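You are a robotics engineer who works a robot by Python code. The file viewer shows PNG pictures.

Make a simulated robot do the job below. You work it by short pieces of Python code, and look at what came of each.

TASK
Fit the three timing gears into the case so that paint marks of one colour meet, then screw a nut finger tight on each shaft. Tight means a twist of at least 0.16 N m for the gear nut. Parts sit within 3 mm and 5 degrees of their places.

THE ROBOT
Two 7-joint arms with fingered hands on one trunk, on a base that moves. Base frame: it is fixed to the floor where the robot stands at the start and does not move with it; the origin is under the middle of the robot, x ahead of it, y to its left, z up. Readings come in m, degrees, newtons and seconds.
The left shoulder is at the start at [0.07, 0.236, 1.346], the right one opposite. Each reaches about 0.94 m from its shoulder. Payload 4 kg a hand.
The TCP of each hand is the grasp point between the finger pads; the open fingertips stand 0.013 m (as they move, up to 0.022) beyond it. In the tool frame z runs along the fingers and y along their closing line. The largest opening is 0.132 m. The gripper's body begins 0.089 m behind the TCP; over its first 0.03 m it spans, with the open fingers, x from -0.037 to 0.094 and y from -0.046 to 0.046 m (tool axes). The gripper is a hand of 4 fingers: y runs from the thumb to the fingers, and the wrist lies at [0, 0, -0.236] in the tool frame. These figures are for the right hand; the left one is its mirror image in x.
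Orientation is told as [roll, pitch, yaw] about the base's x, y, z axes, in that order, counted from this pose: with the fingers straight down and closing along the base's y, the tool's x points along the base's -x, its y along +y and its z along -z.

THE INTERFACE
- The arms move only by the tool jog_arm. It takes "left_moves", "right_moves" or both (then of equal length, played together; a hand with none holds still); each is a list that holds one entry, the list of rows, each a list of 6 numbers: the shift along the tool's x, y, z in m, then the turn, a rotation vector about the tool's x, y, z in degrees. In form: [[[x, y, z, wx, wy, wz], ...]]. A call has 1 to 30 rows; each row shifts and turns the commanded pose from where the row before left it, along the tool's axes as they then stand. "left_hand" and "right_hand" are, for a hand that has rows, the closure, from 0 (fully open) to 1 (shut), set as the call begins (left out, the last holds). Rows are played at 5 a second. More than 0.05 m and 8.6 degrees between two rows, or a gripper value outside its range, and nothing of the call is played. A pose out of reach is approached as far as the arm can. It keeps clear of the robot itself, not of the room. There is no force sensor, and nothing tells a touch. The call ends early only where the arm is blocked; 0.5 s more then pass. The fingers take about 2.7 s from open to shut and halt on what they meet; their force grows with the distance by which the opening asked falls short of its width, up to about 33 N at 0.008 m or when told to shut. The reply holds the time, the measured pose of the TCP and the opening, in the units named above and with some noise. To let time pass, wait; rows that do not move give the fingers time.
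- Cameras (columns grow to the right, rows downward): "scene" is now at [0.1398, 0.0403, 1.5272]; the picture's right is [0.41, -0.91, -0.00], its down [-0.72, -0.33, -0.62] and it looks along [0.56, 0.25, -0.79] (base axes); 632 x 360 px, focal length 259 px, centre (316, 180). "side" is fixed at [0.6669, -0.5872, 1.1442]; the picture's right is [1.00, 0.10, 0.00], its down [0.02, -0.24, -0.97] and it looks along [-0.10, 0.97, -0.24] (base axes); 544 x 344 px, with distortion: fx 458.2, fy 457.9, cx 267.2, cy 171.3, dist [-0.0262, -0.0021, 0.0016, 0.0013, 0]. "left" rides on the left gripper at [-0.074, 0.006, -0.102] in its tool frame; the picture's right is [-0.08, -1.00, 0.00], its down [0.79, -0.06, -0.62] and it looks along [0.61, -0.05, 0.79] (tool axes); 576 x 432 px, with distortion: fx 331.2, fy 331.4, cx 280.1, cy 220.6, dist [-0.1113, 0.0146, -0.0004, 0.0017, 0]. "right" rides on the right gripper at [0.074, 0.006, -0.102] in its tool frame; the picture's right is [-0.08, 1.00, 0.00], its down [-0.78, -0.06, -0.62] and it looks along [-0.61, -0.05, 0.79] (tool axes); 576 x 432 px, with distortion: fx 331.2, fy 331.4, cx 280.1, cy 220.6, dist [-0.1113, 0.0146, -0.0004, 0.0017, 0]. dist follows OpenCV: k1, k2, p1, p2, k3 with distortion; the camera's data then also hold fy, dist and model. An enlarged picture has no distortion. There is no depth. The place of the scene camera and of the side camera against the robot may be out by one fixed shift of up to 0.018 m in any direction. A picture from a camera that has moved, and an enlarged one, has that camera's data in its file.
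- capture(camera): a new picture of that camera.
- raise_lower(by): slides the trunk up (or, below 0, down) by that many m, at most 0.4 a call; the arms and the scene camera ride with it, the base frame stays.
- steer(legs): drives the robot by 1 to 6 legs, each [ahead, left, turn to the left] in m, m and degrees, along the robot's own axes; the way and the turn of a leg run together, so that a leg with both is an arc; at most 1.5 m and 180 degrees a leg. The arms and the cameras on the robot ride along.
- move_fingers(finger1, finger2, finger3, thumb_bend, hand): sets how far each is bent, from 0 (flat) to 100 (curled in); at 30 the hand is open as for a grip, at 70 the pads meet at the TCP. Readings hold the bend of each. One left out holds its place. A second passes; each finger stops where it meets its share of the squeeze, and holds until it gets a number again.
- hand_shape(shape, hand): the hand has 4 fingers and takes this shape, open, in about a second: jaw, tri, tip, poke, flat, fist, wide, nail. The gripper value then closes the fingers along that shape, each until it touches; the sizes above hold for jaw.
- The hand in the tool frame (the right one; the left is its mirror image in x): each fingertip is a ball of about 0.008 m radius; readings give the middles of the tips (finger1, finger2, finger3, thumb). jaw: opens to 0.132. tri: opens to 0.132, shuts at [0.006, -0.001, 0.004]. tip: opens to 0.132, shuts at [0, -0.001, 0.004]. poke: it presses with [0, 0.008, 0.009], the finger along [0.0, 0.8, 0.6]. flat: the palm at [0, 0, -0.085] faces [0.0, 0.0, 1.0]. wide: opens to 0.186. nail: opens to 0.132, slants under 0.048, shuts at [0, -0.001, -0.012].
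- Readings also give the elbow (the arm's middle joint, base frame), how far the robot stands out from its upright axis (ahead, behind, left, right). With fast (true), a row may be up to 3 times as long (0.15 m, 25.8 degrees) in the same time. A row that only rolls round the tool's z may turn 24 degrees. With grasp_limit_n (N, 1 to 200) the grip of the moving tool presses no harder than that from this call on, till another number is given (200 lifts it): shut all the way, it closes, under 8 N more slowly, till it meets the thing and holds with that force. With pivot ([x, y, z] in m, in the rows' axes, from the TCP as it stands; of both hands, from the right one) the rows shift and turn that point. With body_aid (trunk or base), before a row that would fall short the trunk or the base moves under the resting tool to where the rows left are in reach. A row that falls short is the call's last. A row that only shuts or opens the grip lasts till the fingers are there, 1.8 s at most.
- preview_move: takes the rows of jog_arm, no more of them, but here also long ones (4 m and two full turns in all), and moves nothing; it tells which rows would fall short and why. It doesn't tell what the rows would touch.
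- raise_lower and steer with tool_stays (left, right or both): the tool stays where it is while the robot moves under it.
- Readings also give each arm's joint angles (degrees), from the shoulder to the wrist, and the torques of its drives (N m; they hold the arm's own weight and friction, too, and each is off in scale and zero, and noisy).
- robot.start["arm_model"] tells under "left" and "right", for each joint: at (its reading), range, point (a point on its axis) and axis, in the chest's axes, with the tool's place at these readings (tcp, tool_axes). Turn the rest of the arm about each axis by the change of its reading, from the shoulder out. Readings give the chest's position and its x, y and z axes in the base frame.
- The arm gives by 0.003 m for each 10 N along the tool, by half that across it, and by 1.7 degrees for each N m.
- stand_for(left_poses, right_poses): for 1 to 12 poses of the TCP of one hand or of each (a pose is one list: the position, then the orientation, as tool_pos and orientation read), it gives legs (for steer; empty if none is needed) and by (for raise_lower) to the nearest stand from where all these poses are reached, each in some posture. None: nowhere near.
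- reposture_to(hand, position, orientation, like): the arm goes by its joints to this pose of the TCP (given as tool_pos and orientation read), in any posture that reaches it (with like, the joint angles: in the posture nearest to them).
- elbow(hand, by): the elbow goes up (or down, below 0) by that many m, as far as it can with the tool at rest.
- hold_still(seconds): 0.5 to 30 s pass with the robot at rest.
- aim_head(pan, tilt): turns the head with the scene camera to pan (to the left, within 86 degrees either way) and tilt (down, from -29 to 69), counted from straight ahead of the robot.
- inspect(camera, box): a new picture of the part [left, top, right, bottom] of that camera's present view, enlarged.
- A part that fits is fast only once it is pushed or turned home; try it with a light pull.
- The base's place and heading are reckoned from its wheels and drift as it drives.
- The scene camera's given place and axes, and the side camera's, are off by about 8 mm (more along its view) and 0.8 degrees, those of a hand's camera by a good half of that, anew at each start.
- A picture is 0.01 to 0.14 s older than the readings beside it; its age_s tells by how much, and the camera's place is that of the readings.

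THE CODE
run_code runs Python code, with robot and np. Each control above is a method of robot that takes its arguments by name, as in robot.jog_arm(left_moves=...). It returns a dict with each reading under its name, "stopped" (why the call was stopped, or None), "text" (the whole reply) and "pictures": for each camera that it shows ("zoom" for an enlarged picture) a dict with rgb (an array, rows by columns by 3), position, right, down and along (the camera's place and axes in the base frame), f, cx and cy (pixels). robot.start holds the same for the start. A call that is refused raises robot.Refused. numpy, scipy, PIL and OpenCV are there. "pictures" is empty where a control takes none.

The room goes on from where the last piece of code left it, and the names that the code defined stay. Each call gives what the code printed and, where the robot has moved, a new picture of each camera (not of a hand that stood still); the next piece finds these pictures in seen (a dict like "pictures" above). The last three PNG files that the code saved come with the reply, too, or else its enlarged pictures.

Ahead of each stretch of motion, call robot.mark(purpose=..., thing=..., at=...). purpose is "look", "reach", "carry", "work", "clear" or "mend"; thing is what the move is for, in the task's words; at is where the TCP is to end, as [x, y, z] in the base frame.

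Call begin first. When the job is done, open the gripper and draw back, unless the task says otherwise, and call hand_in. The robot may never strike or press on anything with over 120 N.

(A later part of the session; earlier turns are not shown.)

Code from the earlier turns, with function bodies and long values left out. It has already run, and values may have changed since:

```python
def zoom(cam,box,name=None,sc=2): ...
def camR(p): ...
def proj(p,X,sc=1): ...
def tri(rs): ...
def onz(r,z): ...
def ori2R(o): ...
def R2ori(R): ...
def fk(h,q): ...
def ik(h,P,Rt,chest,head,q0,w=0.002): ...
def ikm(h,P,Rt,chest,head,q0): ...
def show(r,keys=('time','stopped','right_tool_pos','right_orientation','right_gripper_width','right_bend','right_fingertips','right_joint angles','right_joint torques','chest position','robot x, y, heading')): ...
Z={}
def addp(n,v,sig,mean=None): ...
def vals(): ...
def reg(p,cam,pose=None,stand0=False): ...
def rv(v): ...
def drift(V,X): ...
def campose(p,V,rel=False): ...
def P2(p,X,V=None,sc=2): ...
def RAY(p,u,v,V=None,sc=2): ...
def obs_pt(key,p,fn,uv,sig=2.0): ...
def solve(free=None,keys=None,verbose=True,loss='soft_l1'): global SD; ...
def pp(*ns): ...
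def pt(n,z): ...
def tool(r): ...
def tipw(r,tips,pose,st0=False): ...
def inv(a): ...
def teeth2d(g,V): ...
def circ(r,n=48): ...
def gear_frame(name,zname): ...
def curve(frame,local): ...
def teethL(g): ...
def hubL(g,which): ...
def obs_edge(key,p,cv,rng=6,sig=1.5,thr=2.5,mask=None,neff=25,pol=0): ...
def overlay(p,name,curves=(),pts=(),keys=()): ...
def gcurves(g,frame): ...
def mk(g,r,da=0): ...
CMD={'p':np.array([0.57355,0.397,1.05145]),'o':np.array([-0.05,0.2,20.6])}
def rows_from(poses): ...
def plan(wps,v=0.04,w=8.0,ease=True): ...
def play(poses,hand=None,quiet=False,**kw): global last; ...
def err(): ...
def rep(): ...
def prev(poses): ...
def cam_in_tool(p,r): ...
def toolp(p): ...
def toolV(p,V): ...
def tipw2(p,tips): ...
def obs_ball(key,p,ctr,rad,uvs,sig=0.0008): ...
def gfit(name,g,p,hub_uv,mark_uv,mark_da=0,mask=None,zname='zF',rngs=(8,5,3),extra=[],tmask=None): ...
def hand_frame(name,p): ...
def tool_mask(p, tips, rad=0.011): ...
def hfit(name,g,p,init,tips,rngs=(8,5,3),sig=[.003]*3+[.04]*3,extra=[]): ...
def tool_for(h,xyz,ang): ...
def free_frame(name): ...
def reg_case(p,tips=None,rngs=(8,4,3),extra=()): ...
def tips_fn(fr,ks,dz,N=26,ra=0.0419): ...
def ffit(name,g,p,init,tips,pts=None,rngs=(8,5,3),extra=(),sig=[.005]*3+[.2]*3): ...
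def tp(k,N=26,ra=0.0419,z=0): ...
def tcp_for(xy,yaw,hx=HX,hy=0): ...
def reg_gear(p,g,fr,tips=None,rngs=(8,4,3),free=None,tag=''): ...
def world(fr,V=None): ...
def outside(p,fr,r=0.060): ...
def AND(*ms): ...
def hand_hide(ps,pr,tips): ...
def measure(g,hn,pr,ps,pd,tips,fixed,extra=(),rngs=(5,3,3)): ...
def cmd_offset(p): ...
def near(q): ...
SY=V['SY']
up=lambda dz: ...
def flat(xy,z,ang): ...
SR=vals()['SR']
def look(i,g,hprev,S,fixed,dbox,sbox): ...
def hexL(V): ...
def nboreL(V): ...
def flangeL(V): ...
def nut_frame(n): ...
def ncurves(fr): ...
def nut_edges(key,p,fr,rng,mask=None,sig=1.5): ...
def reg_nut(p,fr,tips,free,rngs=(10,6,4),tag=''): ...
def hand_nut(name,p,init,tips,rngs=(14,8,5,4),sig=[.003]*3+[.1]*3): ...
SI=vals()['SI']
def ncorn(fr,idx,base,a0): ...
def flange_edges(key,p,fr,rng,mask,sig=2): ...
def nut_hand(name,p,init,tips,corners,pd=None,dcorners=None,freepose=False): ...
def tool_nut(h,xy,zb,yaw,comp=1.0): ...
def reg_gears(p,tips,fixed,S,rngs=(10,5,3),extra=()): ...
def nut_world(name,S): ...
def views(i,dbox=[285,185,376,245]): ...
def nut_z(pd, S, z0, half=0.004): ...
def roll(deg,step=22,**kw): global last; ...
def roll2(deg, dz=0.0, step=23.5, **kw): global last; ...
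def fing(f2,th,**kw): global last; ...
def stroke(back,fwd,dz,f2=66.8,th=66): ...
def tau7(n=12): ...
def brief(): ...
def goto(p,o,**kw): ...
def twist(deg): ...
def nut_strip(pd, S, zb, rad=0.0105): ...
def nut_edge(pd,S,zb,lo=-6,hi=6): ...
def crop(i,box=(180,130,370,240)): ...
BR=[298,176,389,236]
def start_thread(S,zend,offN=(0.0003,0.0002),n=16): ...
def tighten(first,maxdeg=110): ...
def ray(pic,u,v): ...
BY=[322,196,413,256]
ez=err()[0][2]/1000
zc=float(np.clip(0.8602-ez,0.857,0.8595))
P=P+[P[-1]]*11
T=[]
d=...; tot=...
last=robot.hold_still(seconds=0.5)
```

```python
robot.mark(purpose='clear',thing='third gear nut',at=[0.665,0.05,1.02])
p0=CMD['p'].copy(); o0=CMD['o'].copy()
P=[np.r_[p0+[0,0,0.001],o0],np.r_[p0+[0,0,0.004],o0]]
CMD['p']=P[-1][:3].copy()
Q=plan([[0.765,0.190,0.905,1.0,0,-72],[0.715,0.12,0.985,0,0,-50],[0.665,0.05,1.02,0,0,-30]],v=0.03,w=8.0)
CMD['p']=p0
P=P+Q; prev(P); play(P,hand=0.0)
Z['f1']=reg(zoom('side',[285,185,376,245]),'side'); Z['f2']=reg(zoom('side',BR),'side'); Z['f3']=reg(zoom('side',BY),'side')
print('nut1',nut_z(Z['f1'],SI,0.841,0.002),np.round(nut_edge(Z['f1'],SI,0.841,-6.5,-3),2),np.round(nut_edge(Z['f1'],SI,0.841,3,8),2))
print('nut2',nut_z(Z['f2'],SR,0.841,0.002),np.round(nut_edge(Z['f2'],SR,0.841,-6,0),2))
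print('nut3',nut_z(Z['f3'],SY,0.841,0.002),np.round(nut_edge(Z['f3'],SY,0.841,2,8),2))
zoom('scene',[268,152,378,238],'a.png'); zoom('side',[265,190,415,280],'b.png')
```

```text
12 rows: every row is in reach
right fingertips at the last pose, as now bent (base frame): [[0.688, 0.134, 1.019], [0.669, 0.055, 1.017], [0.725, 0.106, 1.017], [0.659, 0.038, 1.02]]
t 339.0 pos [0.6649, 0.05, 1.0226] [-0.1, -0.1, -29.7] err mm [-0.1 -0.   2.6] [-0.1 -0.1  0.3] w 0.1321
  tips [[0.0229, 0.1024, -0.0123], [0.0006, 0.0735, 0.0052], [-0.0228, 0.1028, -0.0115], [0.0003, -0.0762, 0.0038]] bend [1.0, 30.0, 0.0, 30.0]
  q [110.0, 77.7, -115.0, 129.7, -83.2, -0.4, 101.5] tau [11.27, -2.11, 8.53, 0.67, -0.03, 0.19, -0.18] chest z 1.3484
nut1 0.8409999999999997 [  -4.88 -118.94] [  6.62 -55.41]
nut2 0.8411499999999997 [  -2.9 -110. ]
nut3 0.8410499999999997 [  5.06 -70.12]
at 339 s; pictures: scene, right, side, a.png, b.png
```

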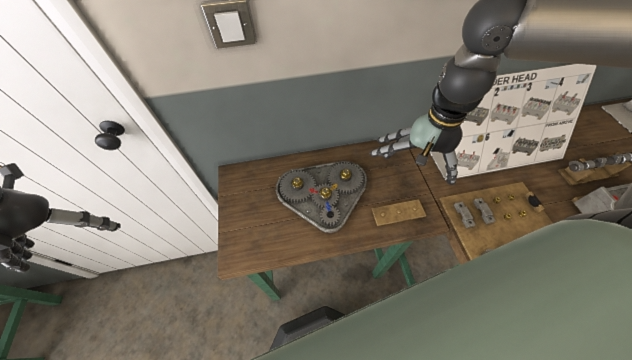

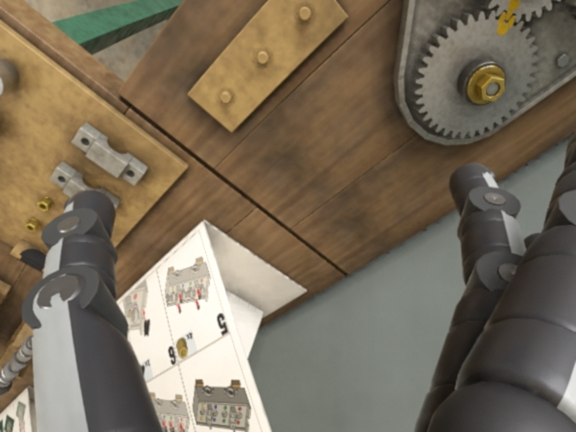

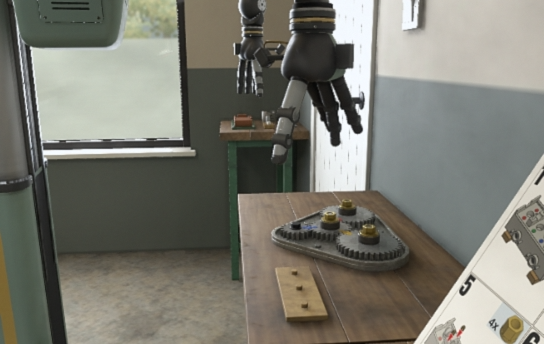

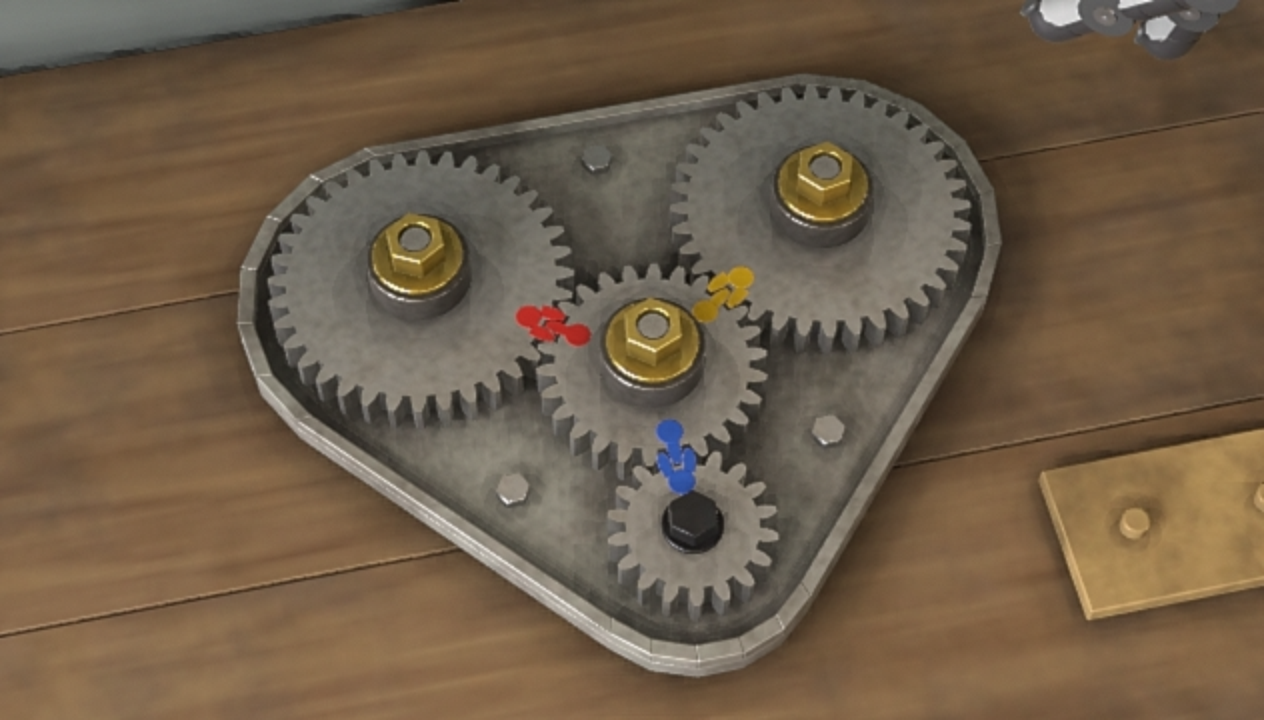

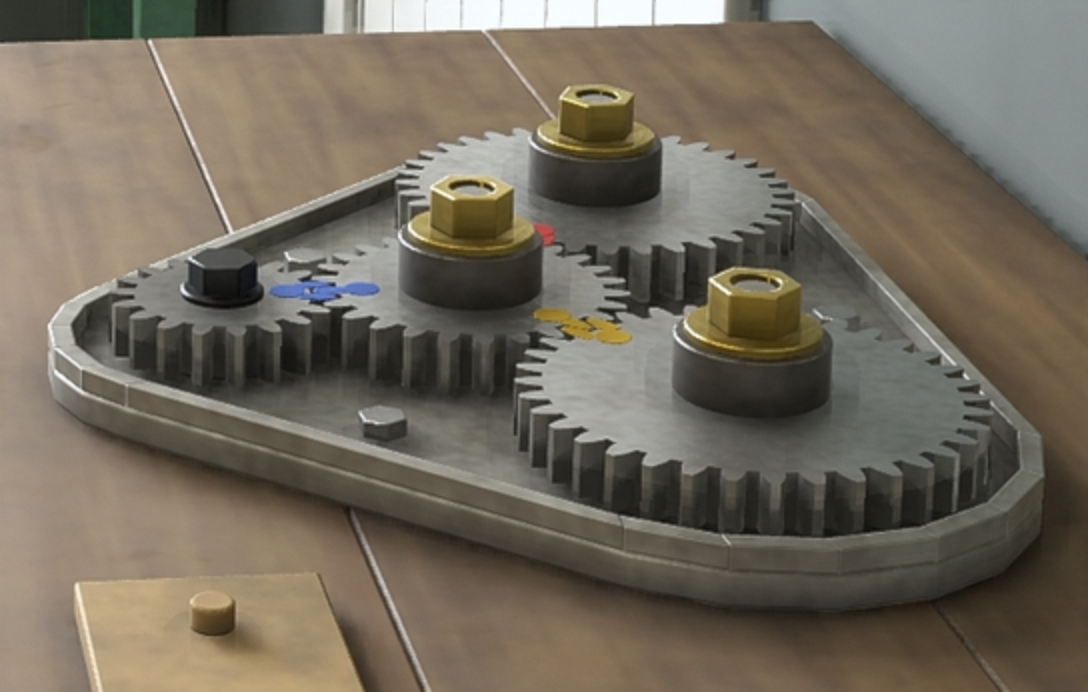

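Request:
hand_in()

```text
Handed in.
```

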